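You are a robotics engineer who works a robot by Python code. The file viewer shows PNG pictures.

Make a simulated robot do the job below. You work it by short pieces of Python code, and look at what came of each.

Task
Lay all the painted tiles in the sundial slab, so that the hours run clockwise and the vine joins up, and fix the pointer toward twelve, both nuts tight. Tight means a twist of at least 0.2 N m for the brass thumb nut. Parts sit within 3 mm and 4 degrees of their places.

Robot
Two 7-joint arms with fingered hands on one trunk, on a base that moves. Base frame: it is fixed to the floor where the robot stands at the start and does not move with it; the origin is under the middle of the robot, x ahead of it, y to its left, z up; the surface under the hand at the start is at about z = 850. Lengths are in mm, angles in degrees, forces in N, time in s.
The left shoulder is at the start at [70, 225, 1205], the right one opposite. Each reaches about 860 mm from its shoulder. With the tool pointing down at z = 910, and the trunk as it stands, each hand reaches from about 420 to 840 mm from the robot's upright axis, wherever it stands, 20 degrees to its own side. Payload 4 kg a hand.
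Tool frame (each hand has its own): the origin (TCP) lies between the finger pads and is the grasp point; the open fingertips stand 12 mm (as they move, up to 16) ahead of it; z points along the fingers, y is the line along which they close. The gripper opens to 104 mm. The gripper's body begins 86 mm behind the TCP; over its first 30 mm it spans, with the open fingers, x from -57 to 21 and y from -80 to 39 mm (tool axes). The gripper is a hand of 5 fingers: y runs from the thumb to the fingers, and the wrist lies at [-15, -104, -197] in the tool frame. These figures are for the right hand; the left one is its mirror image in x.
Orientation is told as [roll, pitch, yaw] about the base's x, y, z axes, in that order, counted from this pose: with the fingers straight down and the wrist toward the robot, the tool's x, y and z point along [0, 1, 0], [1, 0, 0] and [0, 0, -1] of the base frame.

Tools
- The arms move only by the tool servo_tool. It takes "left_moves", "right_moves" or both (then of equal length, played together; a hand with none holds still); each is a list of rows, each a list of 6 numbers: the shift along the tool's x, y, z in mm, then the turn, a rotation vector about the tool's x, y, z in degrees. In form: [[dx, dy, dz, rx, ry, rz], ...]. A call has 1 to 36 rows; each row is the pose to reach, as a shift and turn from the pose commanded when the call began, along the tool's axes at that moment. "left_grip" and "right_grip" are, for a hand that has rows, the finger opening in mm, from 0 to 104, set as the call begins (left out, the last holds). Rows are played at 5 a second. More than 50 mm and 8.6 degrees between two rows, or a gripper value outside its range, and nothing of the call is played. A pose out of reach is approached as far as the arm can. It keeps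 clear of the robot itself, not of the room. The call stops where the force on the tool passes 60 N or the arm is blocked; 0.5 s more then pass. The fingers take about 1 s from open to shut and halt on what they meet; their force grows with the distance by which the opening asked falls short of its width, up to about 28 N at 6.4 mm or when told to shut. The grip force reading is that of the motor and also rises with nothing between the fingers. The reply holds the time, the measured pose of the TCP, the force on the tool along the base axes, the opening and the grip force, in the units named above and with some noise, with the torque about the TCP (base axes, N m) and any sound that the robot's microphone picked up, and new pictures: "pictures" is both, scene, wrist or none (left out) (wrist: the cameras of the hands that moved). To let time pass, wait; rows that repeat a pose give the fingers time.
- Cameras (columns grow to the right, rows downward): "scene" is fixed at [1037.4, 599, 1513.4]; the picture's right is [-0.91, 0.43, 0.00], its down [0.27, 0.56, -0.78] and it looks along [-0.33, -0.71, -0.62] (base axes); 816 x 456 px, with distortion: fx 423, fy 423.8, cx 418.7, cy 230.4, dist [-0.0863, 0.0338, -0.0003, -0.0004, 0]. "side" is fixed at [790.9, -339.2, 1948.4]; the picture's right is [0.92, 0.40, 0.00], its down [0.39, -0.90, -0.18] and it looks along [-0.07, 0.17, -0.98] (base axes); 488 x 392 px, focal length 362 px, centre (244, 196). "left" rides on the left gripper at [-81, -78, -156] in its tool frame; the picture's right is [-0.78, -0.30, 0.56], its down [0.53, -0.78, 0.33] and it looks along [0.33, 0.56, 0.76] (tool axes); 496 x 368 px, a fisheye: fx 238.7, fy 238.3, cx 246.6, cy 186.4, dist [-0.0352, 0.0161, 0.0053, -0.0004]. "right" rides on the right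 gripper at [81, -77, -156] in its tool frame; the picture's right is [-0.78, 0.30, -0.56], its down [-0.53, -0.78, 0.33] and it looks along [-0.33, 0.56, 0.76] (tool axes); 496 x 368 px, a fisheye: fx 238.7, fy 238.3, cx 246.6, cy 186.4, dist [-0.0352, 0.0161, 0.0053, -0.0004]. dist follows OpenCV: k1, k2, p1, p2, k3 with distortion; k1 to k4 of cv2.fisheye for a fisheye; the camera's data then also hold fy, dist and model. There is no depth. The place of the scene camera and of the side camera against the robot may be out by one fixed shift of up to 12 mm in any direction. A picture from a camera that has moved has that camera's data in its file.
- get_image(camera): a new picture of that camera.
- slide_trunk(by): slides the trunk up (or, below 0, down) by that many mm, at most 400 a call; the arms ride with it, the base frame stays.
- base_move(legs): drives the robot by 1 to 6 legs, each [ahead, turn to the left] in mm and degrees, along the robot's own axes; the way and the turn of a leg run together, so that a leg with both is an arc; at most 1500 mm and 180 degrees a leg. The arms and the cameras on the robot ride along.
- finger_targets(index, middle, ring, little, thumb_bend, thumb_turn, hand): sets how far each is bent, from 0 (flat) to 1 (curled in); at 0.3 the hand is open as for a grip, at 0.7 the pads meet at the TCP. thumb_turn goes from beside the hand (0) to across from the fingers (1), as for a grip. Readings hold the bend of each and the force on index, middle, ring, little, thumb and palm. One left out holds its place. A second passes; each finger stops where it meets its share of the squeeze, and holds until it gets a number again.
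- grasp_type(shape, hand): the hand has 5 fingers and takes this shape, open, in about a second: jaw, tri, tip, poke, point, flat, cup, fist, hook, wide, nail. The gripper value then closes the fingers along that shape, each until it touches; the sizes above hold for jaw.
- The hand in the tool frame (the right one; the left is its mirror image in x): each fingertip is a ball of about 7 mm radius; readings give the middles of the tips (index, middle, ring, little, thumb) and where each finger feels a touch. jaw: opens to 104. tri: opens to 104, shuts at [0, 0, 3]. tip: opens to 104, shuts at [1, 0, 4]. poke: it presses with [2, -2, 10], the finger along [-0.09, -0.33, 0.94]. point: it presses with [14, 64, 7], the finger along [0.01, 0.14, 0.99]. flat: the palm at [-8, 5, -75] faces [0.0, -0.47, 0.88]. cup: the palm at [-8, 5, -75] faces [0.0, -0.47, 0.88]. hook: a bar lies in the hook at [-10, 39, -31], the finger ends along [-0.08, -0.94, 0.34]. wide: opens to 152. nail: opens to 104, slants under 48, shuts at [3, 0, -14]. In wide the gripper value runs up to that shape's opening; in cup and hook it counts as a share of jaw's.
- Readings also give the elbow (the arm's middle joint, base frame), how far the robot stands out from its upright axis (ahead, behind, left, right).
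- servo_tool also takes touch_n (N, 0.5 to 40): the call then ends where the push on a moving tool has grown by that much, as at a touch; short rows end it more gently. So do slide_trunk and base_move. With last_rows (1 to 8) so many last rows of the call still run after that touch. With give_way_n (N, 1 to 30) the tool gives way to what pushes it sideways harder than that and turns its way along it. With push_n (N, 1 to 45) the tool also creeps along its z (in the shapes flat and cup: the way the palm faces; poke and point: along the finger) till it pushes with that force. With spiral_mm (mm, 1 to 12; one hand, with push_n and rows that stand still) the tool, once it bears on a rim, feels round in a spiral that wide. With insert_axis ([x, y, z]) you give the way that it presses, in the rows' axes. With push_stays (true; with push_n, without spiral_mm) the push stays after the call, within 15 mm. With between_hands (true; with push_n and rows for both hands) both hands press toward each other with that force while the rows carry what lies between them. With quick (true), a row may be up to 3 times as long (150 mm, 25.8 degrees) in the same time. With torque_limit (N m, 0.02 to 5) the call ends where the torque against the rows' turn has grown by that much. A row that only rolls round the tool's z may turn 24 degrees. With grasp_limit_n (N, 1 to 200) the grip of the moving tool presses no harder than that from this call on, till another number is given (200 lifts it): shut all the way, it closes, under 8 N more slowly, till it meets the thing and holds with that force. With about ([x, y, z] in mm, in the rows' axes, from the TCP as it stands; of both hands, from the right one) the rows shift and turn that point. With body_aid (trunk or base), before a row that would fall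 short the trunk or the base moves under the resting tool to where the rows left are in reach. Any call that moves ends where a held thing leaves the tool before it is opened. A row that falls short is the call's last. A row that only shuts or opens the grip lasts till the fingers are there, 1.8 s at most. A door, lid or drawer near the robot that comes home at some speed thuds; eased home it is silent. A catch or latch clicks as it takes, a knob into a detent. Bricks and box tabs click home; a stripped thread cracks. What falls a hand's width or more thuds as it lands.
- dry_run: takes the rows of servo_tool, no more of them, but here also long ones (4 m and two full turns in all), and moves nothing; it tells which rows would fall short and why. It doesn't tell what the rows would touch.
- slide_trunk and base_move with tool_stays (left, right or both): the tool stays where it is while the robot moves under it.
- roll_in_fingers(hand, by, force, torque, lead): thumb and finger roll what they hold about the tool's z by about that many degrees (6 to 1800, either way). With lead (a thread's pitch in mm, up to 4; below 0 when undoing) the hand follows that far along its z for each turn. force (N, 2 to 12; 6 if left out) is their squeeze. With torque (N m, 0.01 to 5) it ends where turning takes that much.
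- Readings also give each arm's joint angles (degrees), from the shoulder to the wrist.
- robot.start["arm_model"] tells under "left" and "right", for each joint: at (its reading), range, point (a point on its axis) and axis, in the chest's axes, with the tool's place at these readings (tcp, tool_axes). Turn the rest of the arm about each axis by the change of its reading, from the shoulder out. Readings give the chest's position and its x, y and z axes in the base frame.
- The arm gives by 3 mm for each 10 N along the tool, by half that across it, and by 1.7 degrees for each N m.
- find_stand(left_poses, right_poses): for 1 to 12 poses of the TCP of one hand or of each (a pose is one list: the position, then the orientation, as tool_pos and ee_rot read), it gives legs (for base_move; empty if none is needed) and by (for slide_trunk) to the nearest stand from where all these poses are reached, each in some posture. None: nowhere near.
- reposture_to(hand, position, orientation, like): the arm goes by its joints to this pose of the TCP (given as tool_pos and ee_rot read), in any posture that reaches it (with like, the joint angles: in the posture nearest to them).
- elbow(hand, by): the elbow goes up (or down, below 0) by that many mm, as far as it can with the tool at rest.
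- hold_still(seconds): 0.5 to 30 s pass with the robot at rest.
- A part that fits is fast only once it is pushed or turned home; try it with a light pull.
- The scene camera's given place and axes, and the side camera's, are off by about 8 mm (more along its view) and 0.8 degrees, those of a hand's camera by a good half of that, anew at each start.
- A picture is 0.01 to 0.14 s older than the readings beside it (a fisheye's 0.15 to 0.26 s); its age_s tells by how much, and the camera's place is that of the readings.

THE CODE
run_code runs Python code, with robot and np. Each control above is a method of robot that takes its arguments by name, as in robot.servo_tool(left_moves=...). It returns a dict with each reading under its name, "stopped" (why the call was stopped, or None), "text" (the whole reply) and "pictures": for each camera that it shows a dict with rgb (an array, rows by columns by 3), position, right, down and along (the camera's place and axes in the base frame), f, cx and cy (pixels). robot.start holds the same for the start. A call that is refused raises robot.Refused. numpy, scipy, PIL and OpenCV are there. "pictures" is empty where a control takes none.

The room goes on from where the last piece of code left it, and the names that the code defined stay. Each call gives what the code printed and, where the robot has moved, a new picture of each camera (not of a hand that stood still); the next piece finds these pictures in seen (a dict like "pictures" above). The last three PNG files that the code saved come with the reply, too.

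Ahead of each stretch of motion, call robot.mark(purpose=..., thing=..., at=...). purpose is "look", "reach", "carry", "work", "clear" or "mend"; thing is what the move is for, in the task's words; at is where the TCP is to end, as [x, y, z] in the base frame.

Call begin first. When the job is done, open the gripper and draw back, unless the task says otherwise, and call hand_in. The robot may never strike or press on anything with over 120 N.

Request:
begin()

```text
The code runs in /workdir/runs/start0.
t: 0.0
left_tool_pos: [619.3, 145.1, 1172.7]
left_ee_rot: [0.1, 0.0, 0.0]
left_ft_force: [-0.5, -0.7, 1.1]
left_moment: [-0.01, -0.03, -0.01]
left_finger_gap: 103.3
left_grip_force: 0.1
left_shape: jaw
left_bend: [0.3, 0.3, 0.3, 0.3, 0.3, 0.97]
left_finger forces: [0.1, 0.0, 0.0, 0.1, 0.0, 0.1]
left_fingertips: [[-6.1, 58.5, 3.0], [10.3, 59.3, 3.6], [27.9, 60.4, 0.1], [43.1, 56.2, -18.9], [-0.1, -59.5, 1.5]]
left_joint angles: [73.8, 16.9, -31.6, 90.8, 34.0, -113.6, 33.4]
left_elbow: [380.2, 311.0, 1133.4]
right_tool_pos: [461.5, -348.6, 1163.3]
right_ee_rot: [0.0, 0.0, 0.0]
right_ft_force: [0.2, 0.3, -0.3]
right_moment: [0.01, -0.01, 0.01]
right_finger_gap: 103.6
right_grip_force: 0.2
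right_shape: jaw
right_bend: [0.3, 0.3, 0.3, 0.3, 0.3, 0.97]
right_finger forces: [0.0, 0.1, 0.0, 0.0, 0.1, 0.0]
right_fingertips: [[5.9, 58.4, 2.9], [-10.8, 59.1, 4.4], [-27.9, 59.1, 0.2], [-42.5, 57.5, -19.6], [-0.4, -58.9, 1.6]]
right_joint angles: [-1.1, 113.9, 17.9, 120.1, 96.1, -61.6, 40.1]
right_elbow: [90.5, -527.3, 1343.4]
trunk travel left (down, up): [-700.0, 240.0]
robot x, y, heading: [-0.1, 0.4, 0.1]
stands out: [695.0, 270.0, 385.0, 604.0]
chest position: [0.6, -0.2, 1205.5]
chest axes: [[1.0, 0.0, -0.0002], [0.0, 1.0, 0.0001], [0.0002, -0.0001, 1.0]]
at 0 s; pictures: scene, right, left, side
```

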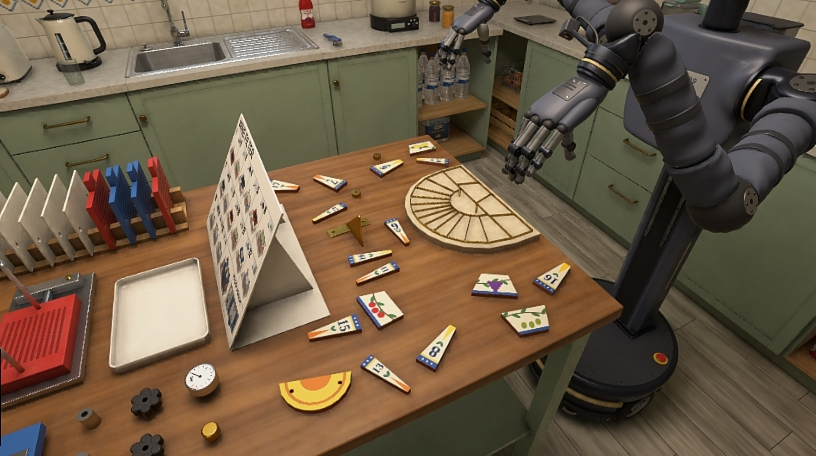

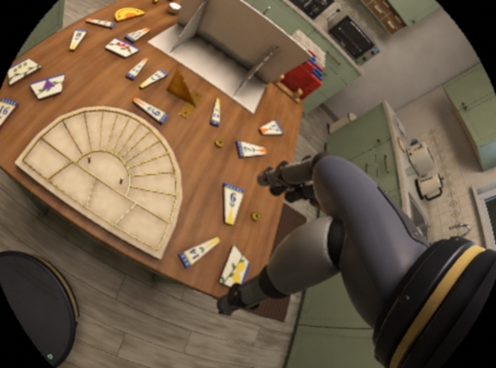

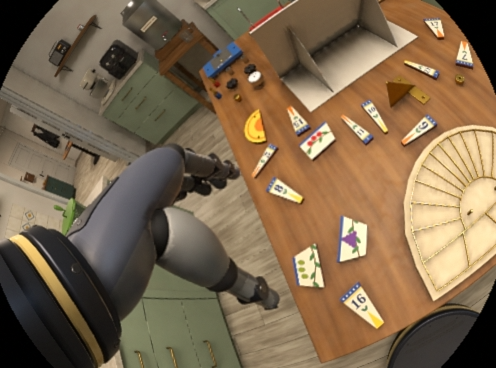

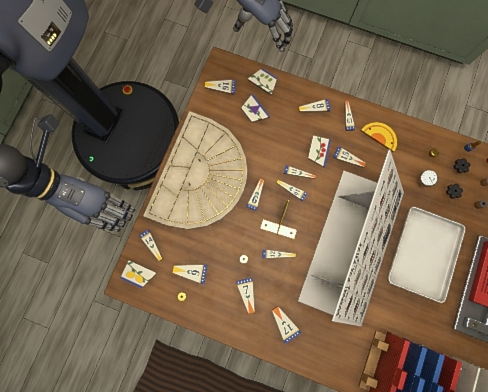

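```python
import cv2, os
from PIL import Image
print(os.getcwd())
print(robot.start.keys())
for k,v in robot.start['pictures'].items():
    print(k,{a:(b if a!='rgb' else b.shape) for a,b in v.items()})
print(robot.start['arm_model'])
def up(img,box,s,name):
    x0,y0,x1,y1=box
    c=cv2.resize(img[y0:y1,x0:x1],None,fx=s,fy=s,interpolation=cv2.INTER_CUBIC)
    Image.fromarray(c).save(name)
P=robot.start['pictures']
up(P['side']['rgb'],(100,40,420,360),4,'side.png')
up(P['scene']['rgb'],(250,120,630,430),4,'scene.png')
up(P['right']['rgb'],(0,0,320,300),4,'right.png')
```

```text
/workdir/runs/start0
dict_keys(['stopped', 'text', 't', 'left_tool_pos', 'left_ee_rot', 'left_ft_force', 'left_moment', 'left_finger_gap', 'left_grip_force', 'left_shape', 'left_bend', 'left_finger forces', 'left_fingertips', 'left_joint angles', 'left_elbow', 'right_tool_pos', 'right_ee_rot', 'right_ft_force', 'right_moment', 'right_finger_gap', 'right_grip_force', 'right_shape', 'right_bend', 'right_finger forces', 'right_fingertips', 'right_joint angles', 'right_elbow', 'trunk travel left (down, up)', 'robot x, y, heading', 'stands out', 'chest position', 'chest axes', 'pictures', 'arm_model'])
scene {'position': array([1037.4,  599. , 1513.4]), 'right': array([-0.9051,  0.4251,  0.    ]), 'down': array([ 0.265 ,  0.5642, -0.7819]), 'along': array([-0.3324, -0.7077, -0.6234]), 'f': 423.0, 'cx': 418.7, 'cy': 230.4, 'fy': 423.8, 'dist': array([-0.0863,  0.0338, -0.0003, -0.0004,  0.    ]), 'model': 'radial', 'age_s': 0.031, 'rgb': (456, 816, 3)}
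right {'position': array([ 384.9, -266.1, 1320. ]), 'right': array([ 0.296 , -0.7767,  0.556 ]), 'down': array([-0.7778, -0.5338, -0.3317]), 'along': array([ 0.5544, -0.3343, -0.7622]), 'f': 238.7, 'cx': 246.6, 'cy': 186.4, 'fy': 238.3, 'dist': array([-0.0352,  0.0161,  0.0053, -0.0004]), 'model': 'fisheye', 'age_s': 0.167, 'rgb': (368, 496, 3)}
left {'position': array([ 539.9,   64.6, 1326.6]), 'right': array([-0.2957, -0.7773, -0.5552]), 'down': array([-0.7774,  0.5336, -0.3329]), 'along': array([ 0.5551,  0.3332, -0.7621]), 'f': 238.7, 'cx': 246.6, 'cy': 186.4, 'fy': 238.3, 'dist': array([-0.0352,  0.0161,  0.0053, -0.0004]), 'model': 'fisheye', 'age_s': 0.192, 'rgb': (368, 496, 3)}
side {'position': array([ 790.9, -339.2, 1948.4]), 'right': array([0.9166, 0.3999, 0.    ]), 'down': array([ 0.3931, -0.901 , -0.1833]), 'along': array([-0.0733,  0.168 , -0.9831]), 'f': 362.1, 'cx': 244.0, 'cy': 196.0, 'age_s': 0.024, 'rgb': (392, 488, 3)}
{'left': {'at': [73.83, 16.92, -31.56, 90.78, 33.97, -113.58, 33.43], 'range': [[-66.0, 170.0], [-23.0, 147.0], [-147.0, 147.0], [2.0, 144.0], [-164.0, 164.0], [-115.0, 115.0], [-172.0, 172.0]], 'point': [[69.8, 155.1, 0.1], [69.8, 225.1, 0.1], [160.8, 253.9, -26.3], [380.7, 311.2, -72.3], [436.0, 266.8, -0.1], [514.1, 160.5, 164.3], [547.2, 160.5, 120.3]], 'axis': [[0.0, -1.0, 0.0001], [0.2783, 0.0001, 0.9605], [-0.9189, -0.2911, 0.2663], [0.0926, -0.8153, -0.5716], [-0.3709, 0.5045, -0.7797], [-0.4396, -0.8349, -0.3312], [-0.6014, -0.0003, 0.799]], 'slides': [False, False, False, False, False, False, False], 'tcp': [618.5, 145.5, -33.0], 'tool_axes': [[-0.0007, 1.0, -0.0002], [1.0, 0.0007, -0.0005], [-0.0005, -0.0002, -1.0]]}, 'right': {'at': [-1.07, 113.88, 17.94, 120.06, 96.07, -61.64, 40.05], 'range': [[-66.0, 170.0], [-23.0, 147.0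], [-147.0, 147.0], [2.0, 144.0], [-164.0, 164.0], [-115.0, 115.0], [-172.0, 172.0]], 'point': [[69.8, -154.9, 0.1], [69.8, -224.9, 0.1], [70.5, -315.4, 40.2], [91.4, -524.1, 139.0], [182.8, -482.6, 151.2], [356.5, -363.3, 156.6], [389.6, -363.3, 112.7]], 'axis': [[0.0, -1.0, 0.0001], [-0.9998, 0.0, 0.0184], [0.0075, -0.9144, 0.4048], [-0.2919, 0.3852, 0.8754], [0.824, 0.5659, 0.0258], [0.5137, -0.7656, 0.3873], [0.6017, -0.0004, -0.7987]], 'slides': [False, False, False, False, False, False, False], 'tcp': [460.9, -348.3, -40.7], 'tool_axes': [[0.0004, 1.0, -0.0002], [1.0, -0.0004, -0.0002], [-0.0002, -0.0002, -1.0]]}}
at 0 s; pictures: side.png, scene.png, right.png
```

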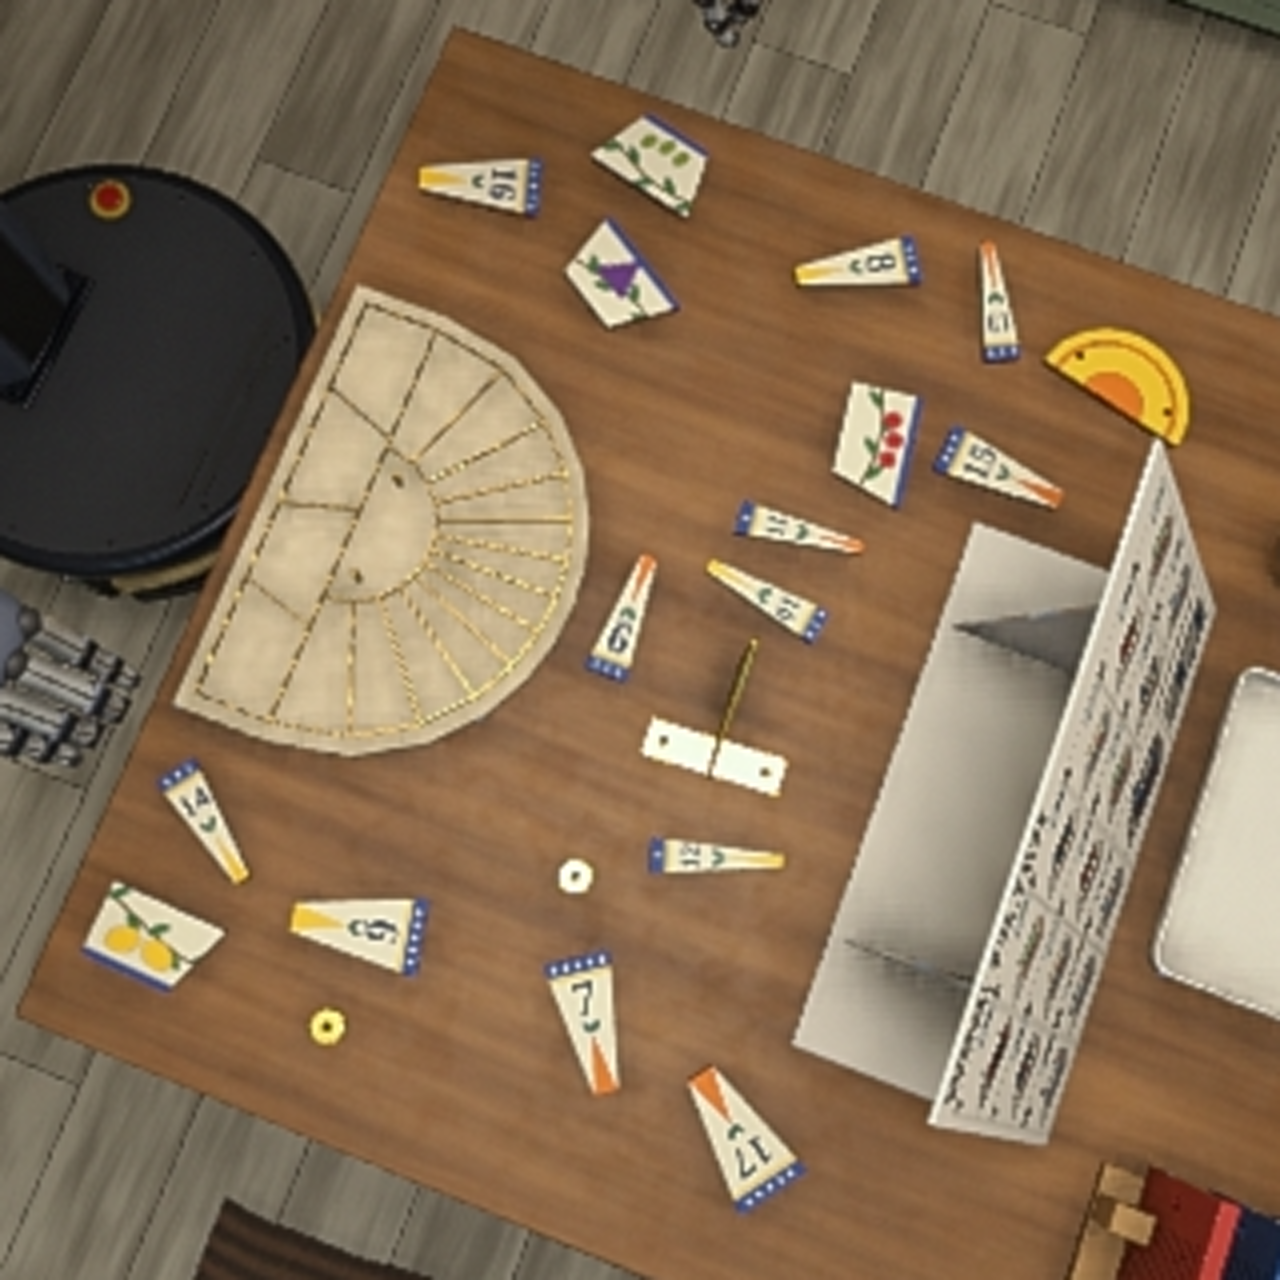

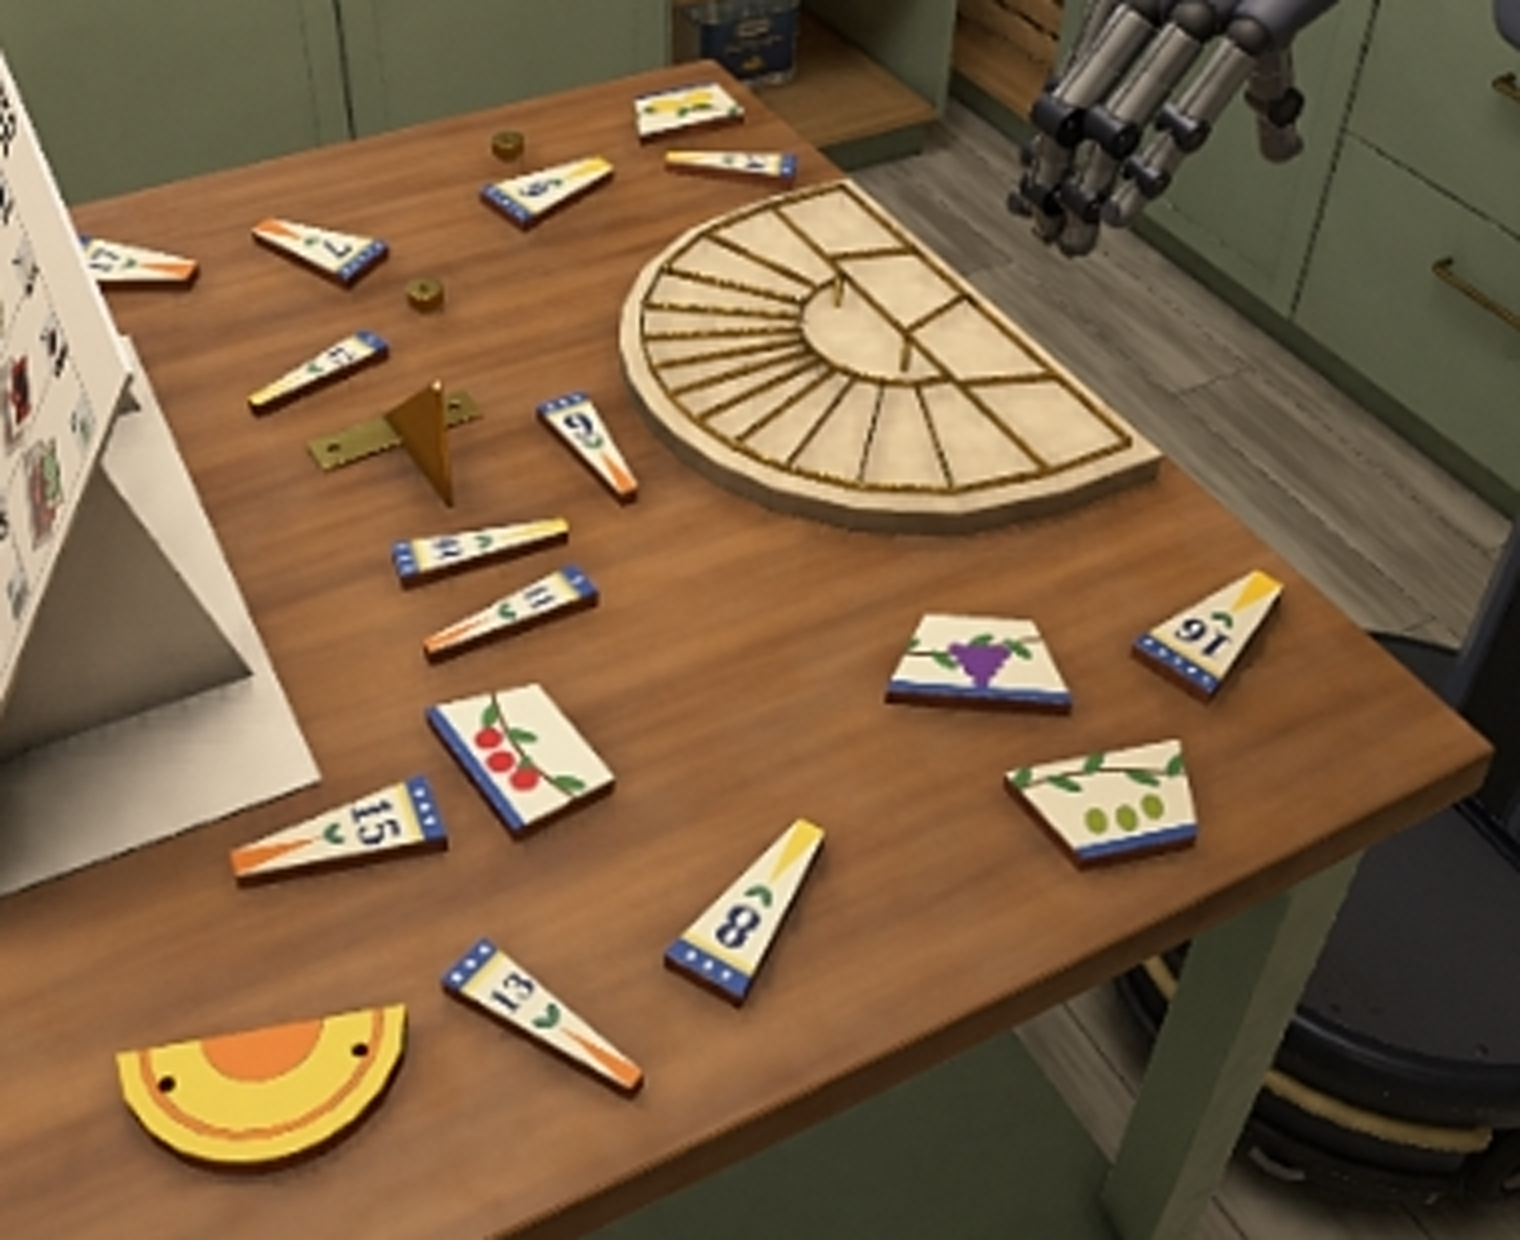

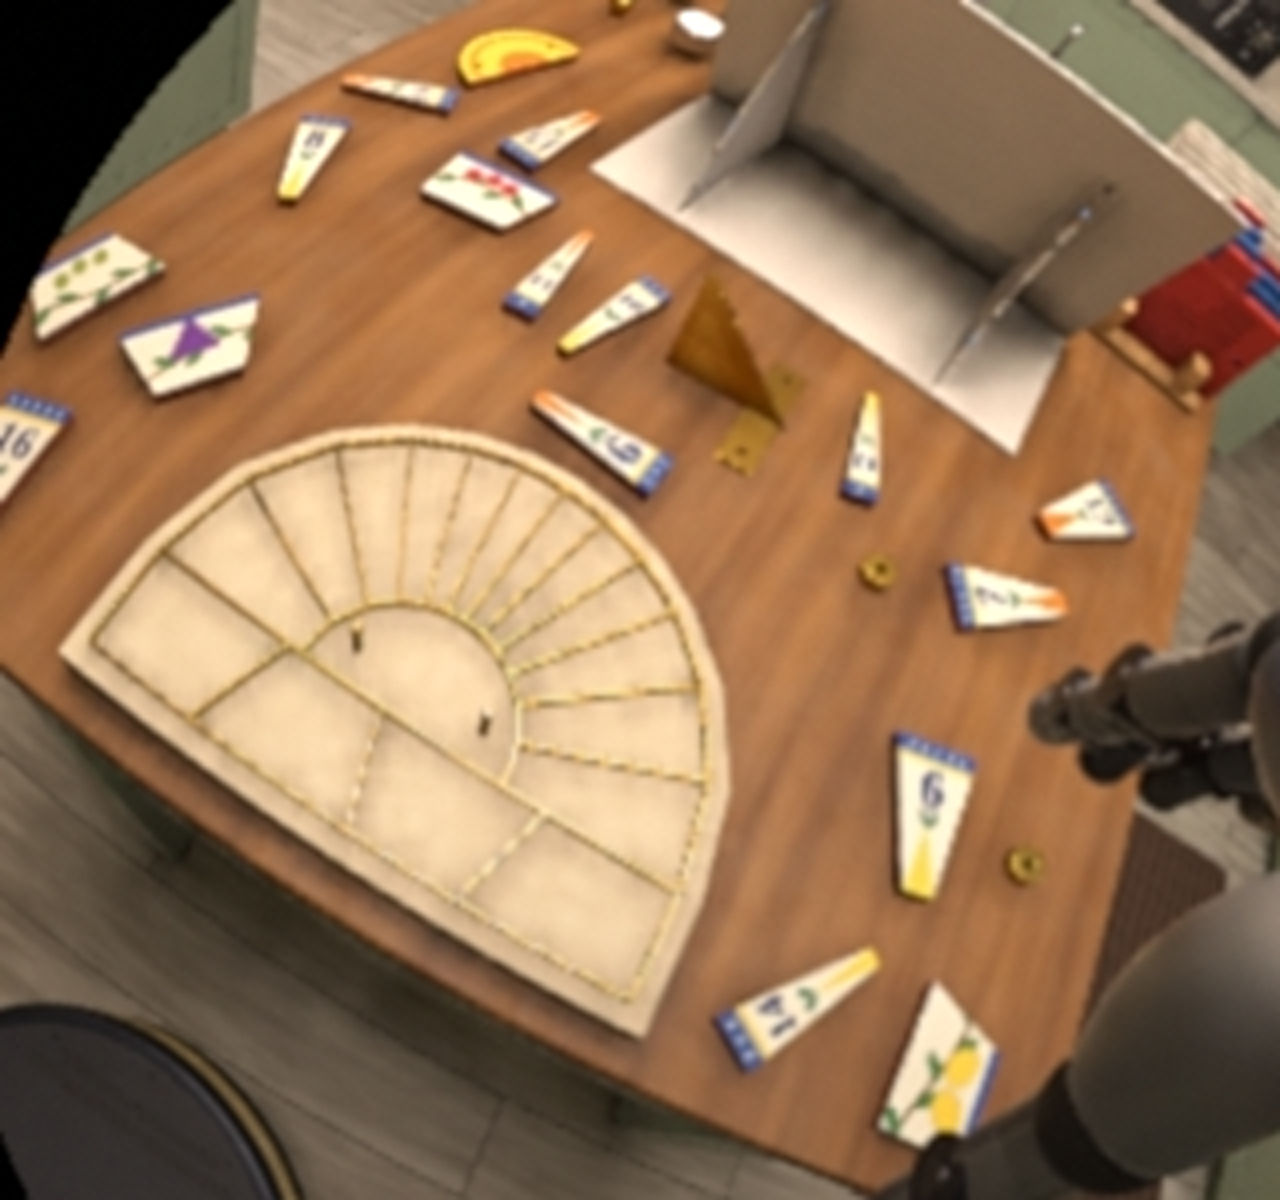

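```python
from scipy.spatial.transform import Rotation as Rot
from scipy.optimize import least_squares
import copy, time
def camR(c): return np.array([c['right'],c['down'],c['along']],float)
def proj(c,Pw):
    Pw=np.asarray(Pw,float); sh=Pw.shape[:-1]
    q=(Pw.reshape(-1,3)-c['position'])@camR(c).T
    fx=c['f']; fy=c.get('fy',fx); m=c.get('model')
    if m=='fisheye':
        r=np.hypot(q[:,0],q[:,1]); th=np.arctan2(r,q[:,2]); k=c['dist']
        td=th*(1+k[0]*th**2+k[1]*th**4+k[2]*th**6+k[3]*th**8)
        s=td/np.maximum(r,1e-9); x=q[:,0]*s; y=q[:,1]*s
    else:
        x=q[:,0]/q[:,2]; y=q[:,1]/q[:,2]
        if m=='radial':
            k1,k2,p1,p2,k3=c['dist']; r2=x*x+y*y; g=1+k1*r2+k2*r2*r2+k3*r2**3
            x,y=x*g+2*p1*x*y+p2*(r2+2*x*x), y*g+p1*(r2+2*y*y)+2*p2*x*y
    return np.stack([fx*x+c['cx'],fy*y+c['cy']],-1).reshape(sh+(2,))
def ray(c,uv):
    uv=np.asarray(uv,float).reshape(-1,2)
    fx=c['f']; fy=c.get('fy',fx); m=c.get('model')
    x=(uv[:,0]-c['cx'])/fx; y=(uv[:,1]-c['cy'])/fy
    if m=='fisheye':
        td=np.hypot(x,y); th=td.copy(); k=c['dist']
        for i in range(20): th=td/(1+k[0]*th**2+k[1]*th**4+k[2]*th**6+k[3]*th**8)
        s=np.sin(th)/np.maximum(td,1e-9); d=np.stack([x*s,y*s,np.cos(th)],-1)
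    else:
        if m=='radial':
            k1,k2,p1,p2,k3=c['dist']; x0,y0=x.copy(),y.copy()
            for i in range(20):
                r2=x*x+y*y; g=1+k1*r2+k2*r2*r2+k3*r2**3
                x,y=(x0-2*p1*x*y-p2*(r2+2*x*x))/g,(y0-p1*(r2+2*y*y)-2*p2*x*y)/g
        d=np.stack([x,y,np.ones_like(x)],-1)
    d=d@camR(c); return d/np.linalg.norm(d,axis=1,keepdims=True)
def onz(c,uv,z):
    d=ray(c,uv); t=(z-c['position'][2])/d[:,2]; return c['position']+d*t[:,None]
def ortho(c,xr,yr,z,s=2.0,img=None,interp=cv2.INTER_CUBIC):
    # picture: up = +x, left = +y
    xs=xr[1]-(np.arange(int((xr[1]-xr[0])*s))+0.5)/s; ys=yr[1]-(np.arange(int((yr[1]-yr[0])*s))+0.5)/s
    X,Y=np.meshgrid(xs,ys,indexing='ij'); W=np.stack([X,Y,np.full_like(X,z)],-1)
    uv=proj(c,W).astype(np.float32)
    return cv2.remap(c['rgb'] if img is None else img,uv[...,0],uv[...,1],interp)
def grid(im,xr,yr,s,step=50):
    im=np.ascontiguousarray(im.astype(np.uint8)).copy()
    for x in range(int(np.ceil(xr[0]/step))*step,int(xr[1]),step):
        r=int((xr[1]-x)*s); cv2.line(im,(0,r),(12,r),(0,255,255),1); cv2.putText(im,str(x),(14,r+4),0,0.45,(0,255,255),1)
        for y in range(int(np.ceil(yr[0]/step))*step,int(yr[1]),step):
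            cv2.drawMarker(im,(int((yr[1]-y)*s),r),(0,255,255),cv2.MARKER_CROSS,6,1)
    for y in range(int(np.ceil(yr[0]/step))*step,int(yr[1]),step):
        cc=int((yr[1]-y)*s); cv2.putText(im,str(y),(cc-15,14),0,0.45,(0,255,255),1)
    return im
def save(im,n): Image.fromarray(np.clip(im,0,255).astype(np.uint8)).save(n)
def avgpic(cam,n=6):
    L=[robot.get_image(camera=cam)['pictures'][cam] for i in range(n)]
    c=dict(L[-1]); c['rgb']=np.mean([l['rgb'].astype(np.float32) for l in L],0)
    for k in ['position','right','down','along']: c[k]=np.mean([l[k] for l in L],0)
    c['all']=L
    return c
t0=time.time()
A0={k:avgpic(k,8) for k in ['side','scene','left','right']}
print(time.time()-t0)
for k,c in A0.items():
    print(k,np.std([l['rgb'].astype(float) for l in c['all']],0).mean(), np.std([l['position'] for l in c['all']],0), c['position'])
xr=(300,1000); yr=(-600,350)
for k in ['side','scene','right']:
    save(grid(np.clip(ortho(A0[k],xr,yr,857,1.5),0,255),xr,yr,1.5),k+'.png')
```

```text
15.698212146759033
side 0.6905453161503614 [1.13686838e-13 0.00000000e+00 2.27373675e-13] [ 790.9 -339.2 1948.4]
scene 0.689864575906071 [2.27373675e-13 0.00000000e+00 2.27373675e-13] [1037.4  599.  1513.4]
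left 5.55573233970405 [0.00000000e+00 1.42108547e-14 2.27373675e-13] [ 539.9   64.6 1326.6]
right 4.238716096270452 [5.68434189e-14 5.68434189e-14 0.00000000e+00] [ 384.9 -266.1 1320. ]
at 0 s; pictures: side.png, scene.png, right.png
```

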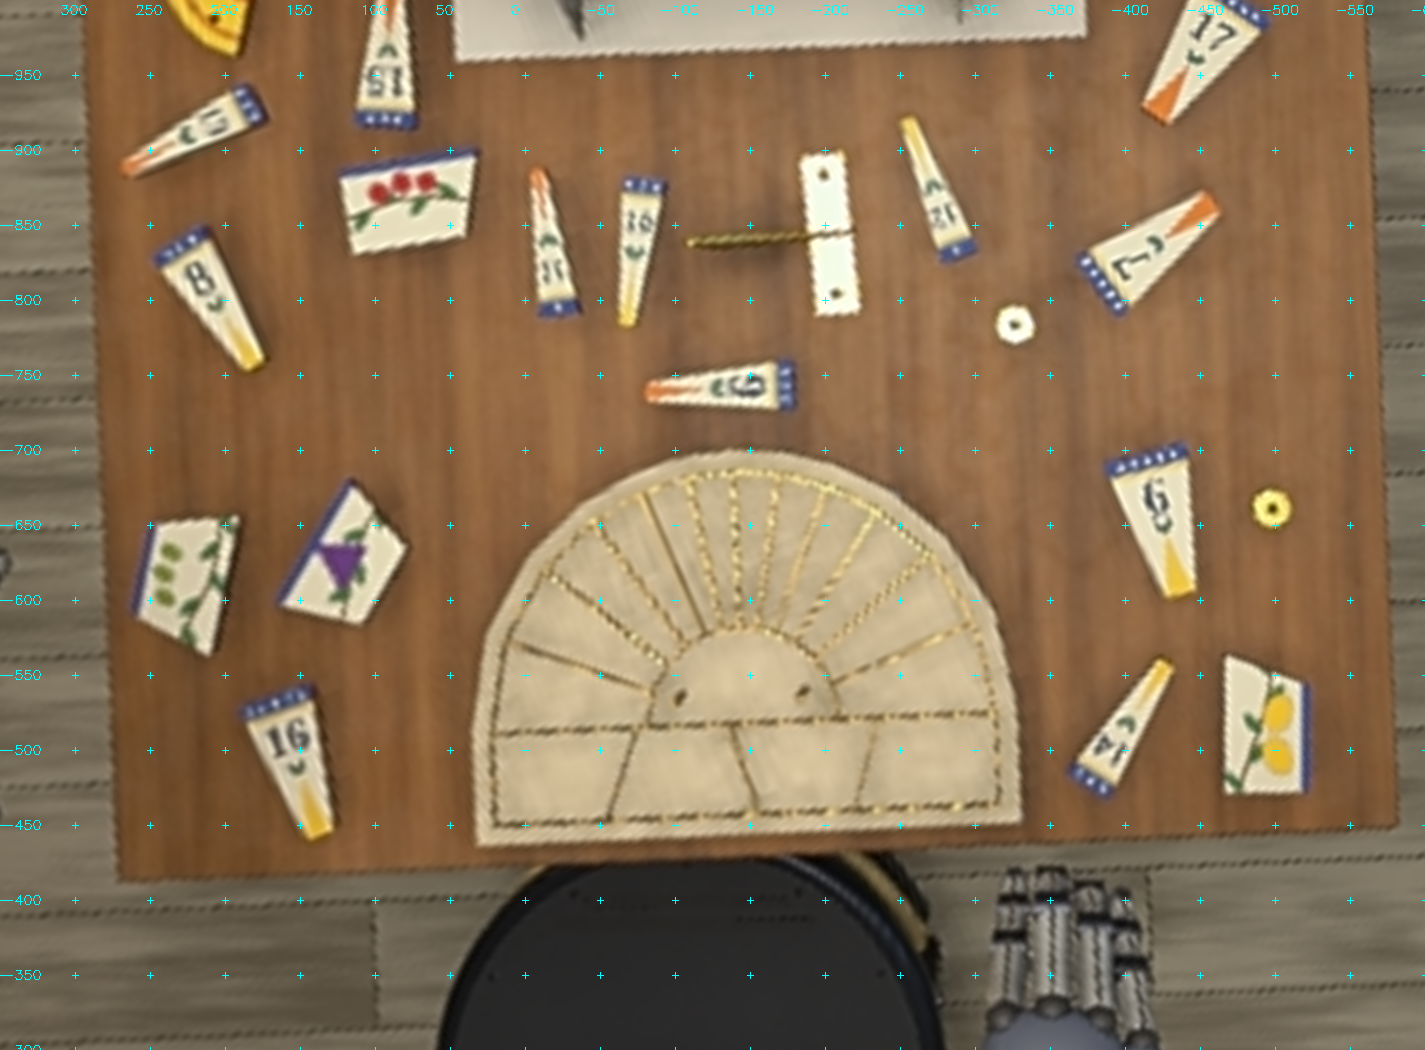

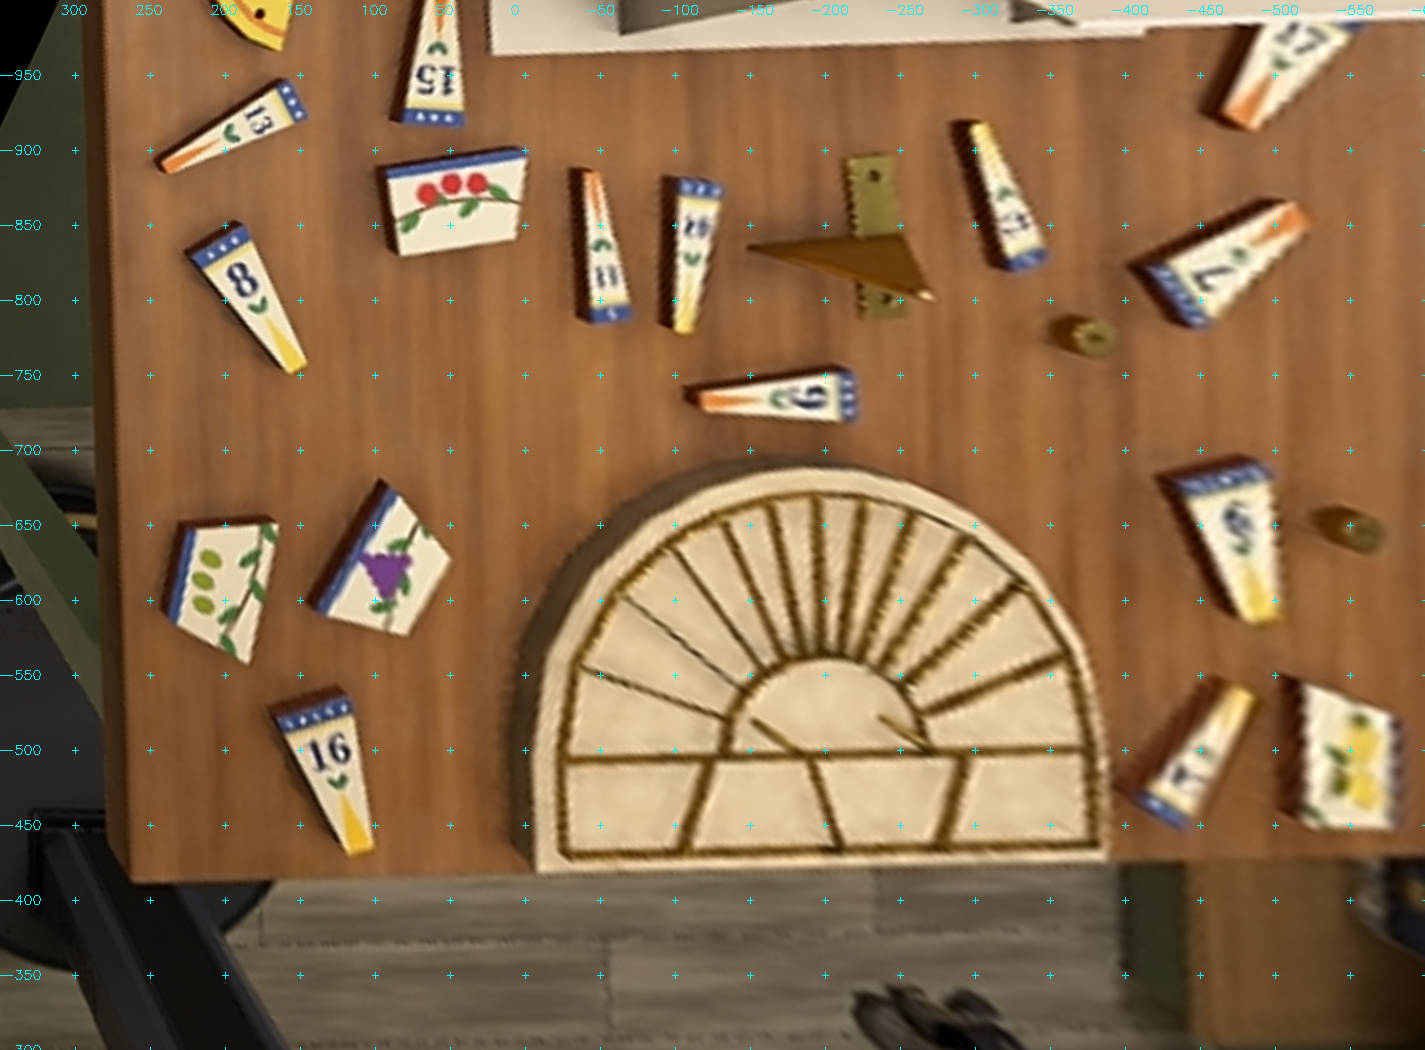

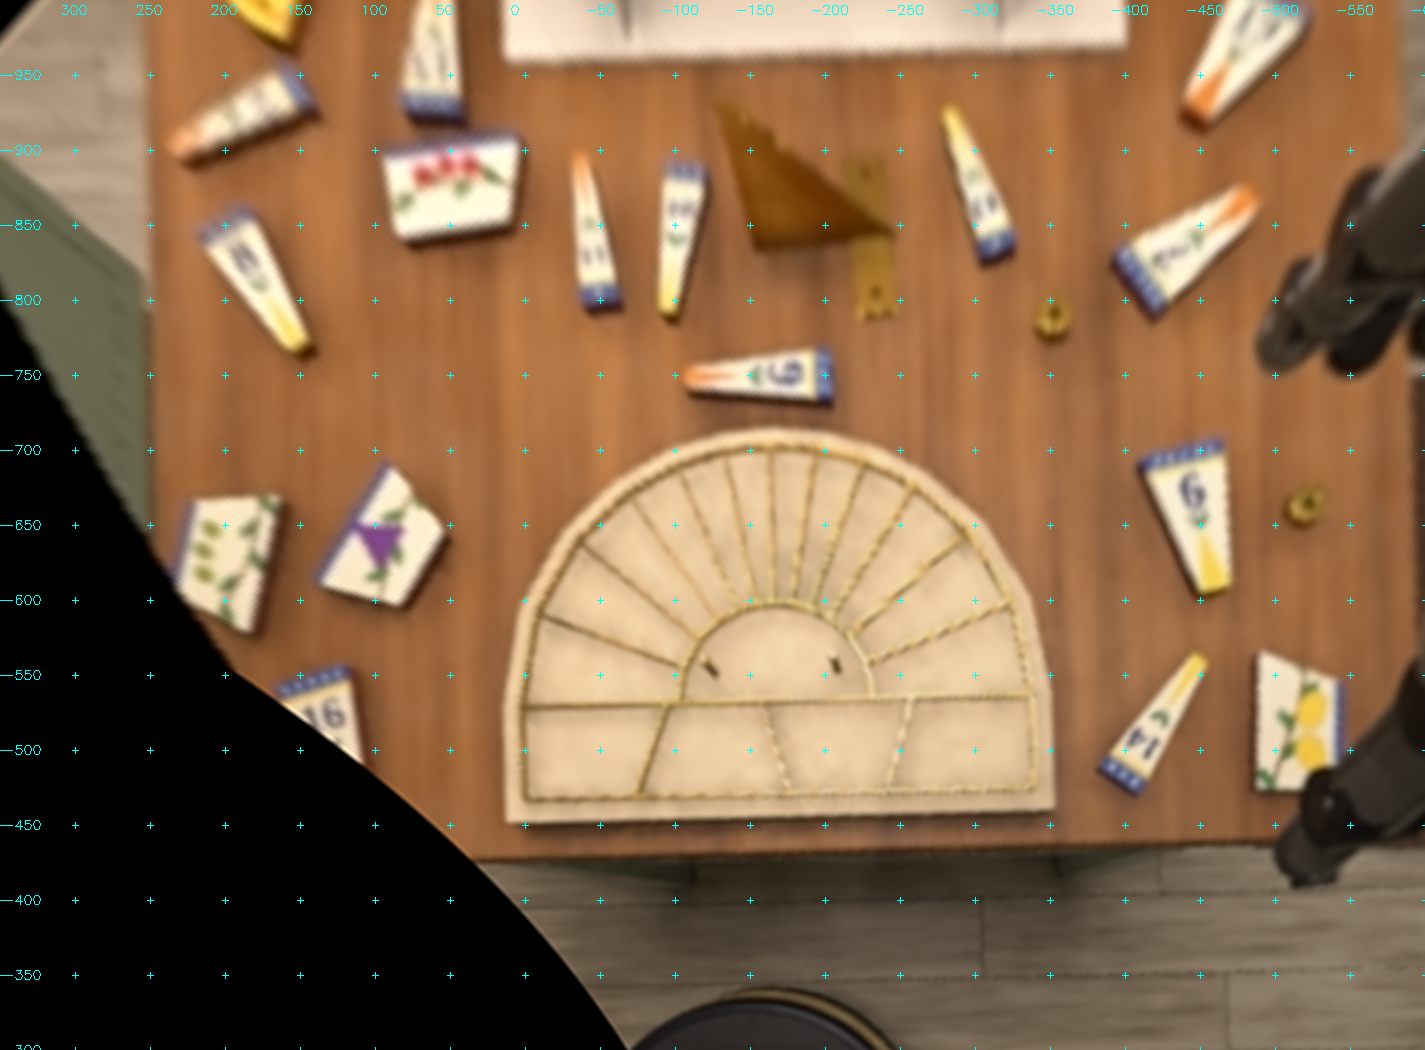

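```python
def upc(c,box,s,name=None):
    img=c['rgb'] if isinstance(c,dict) else c
    x0,y0,x1,y1=box
    o=cv2.resize(img[y0:y1,x0:x1].astype(np.float32),None,fx=s,fy=s,interpolation=cv2.INTER_CUBIC)
    if name: save(o,name)
    return o
upc(A0['scene'],(395,155,550,265),9,'a.png')
upc(A0['scene'],(270,265,480,420),7,'b.png')
upc(A0['left'],(150,0,496,368),3.5,'c.png')
R0=np.array([[0,1,0],[1,0,0],[0,0,-1]],float).T
def Rtool(rpy): return Rot.from_euler('xyz',rpy,degrees=True).as_matrix()@R0
AM=robot.start['arm_model']
def fk(h,q,full=False):
    m=AM[h]; R=np.eye(3); t=np.zeros(3); pts=[];axs=[]
    for i in range(7):
        a=np.array(m['axis'][i]); a=a/np.linalg.norm(a); p=np.array(m['point'][i])
        pts.append(R@p+t); axs.append(R@a)
        Ri=Rot.from_rotvec(a*np.radians(q[i]-m['at'][i])).as_matrix()
        t=R@(p-Ri@p)+t; R=R@Ri
    P_=R@np.array(m['tcp'])+t; Rt=R@np.array(m['tool_axes']).T
    return (P_,Rt,np.array(pts),np.array(axs)) if full else (P_,Rt)
for h in ['left','right']:
    p,R,pts,axs=fk(h,np.zeros(7),True); print(h,p.round(1),'\n',R.round(3),'\n',pts.round(1),'\n',axs.round(3))
```

```text
left [  34.7  210.  -860.3] 
 [[-0.     0.799 -0.602]
 [ 1.     0.    -0.   ]
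 [-0.    -0.602 -0.799]] 
 [[ 6.980e+01  1.551e+02  1.000e-01]
 [ 6.980e+01  2.251e+02  1.000e-01]
 [ 6.980e+01  2.251e+02 -9.890e+01]
 [ 8.980e+01  2.251e+02 -3.299e+02]
 [ 6.980e+01  2.251e+02 -4.291e+02]
 [ 6.990e+01  2.251e+02 -6.399e+02]
 [ 6.990e+01  2.251e+02 -6.950e+02]] 
 [[ 0. -1.  0.]
 [ 1.  0.  0.]
 [-0.  0.  1.]
 [ 0. -1.  0.]
 [-0.  0.  1.]
 [ 0. -1.  0.]
 [-0.  0.  1.]]
right [  34.7 -209.9 -860.2] 
 [[ 0.     0.799 -0.602]
 [ 1.    -0.    -0.   ]
 [-0.    -0.602 -0.799]] 
 [[ 6.980e+01 -1.549e+02  1.000e-01]
 [ 6.980e+01 -2.249e+02  1.000e-01]
 [ 6.980e+01 -2.249e+02 -9.890e+01]
 [ 8.990e+01 -2.250e+02 -3.299e+02]
 [ 6.990e+01 -2.250e+02 -4.290e+02]
 [ 6.990e+01 -2.250e+02 -6.398e+02]
 [ 7.000e+01 -2.250e+02 -6.948e+02]] 
 [[ 0. -1.  0.]
 [-1. -0. -0.]
 [ 0. -0. -1.]
 [ 0. -1.  0.]
 [ 0. -0. -1.]
 [-0. -1.  0.]
 [ 0. -0. -1.]]
at 0 s; pictures: a.png, b.png, c.png
```

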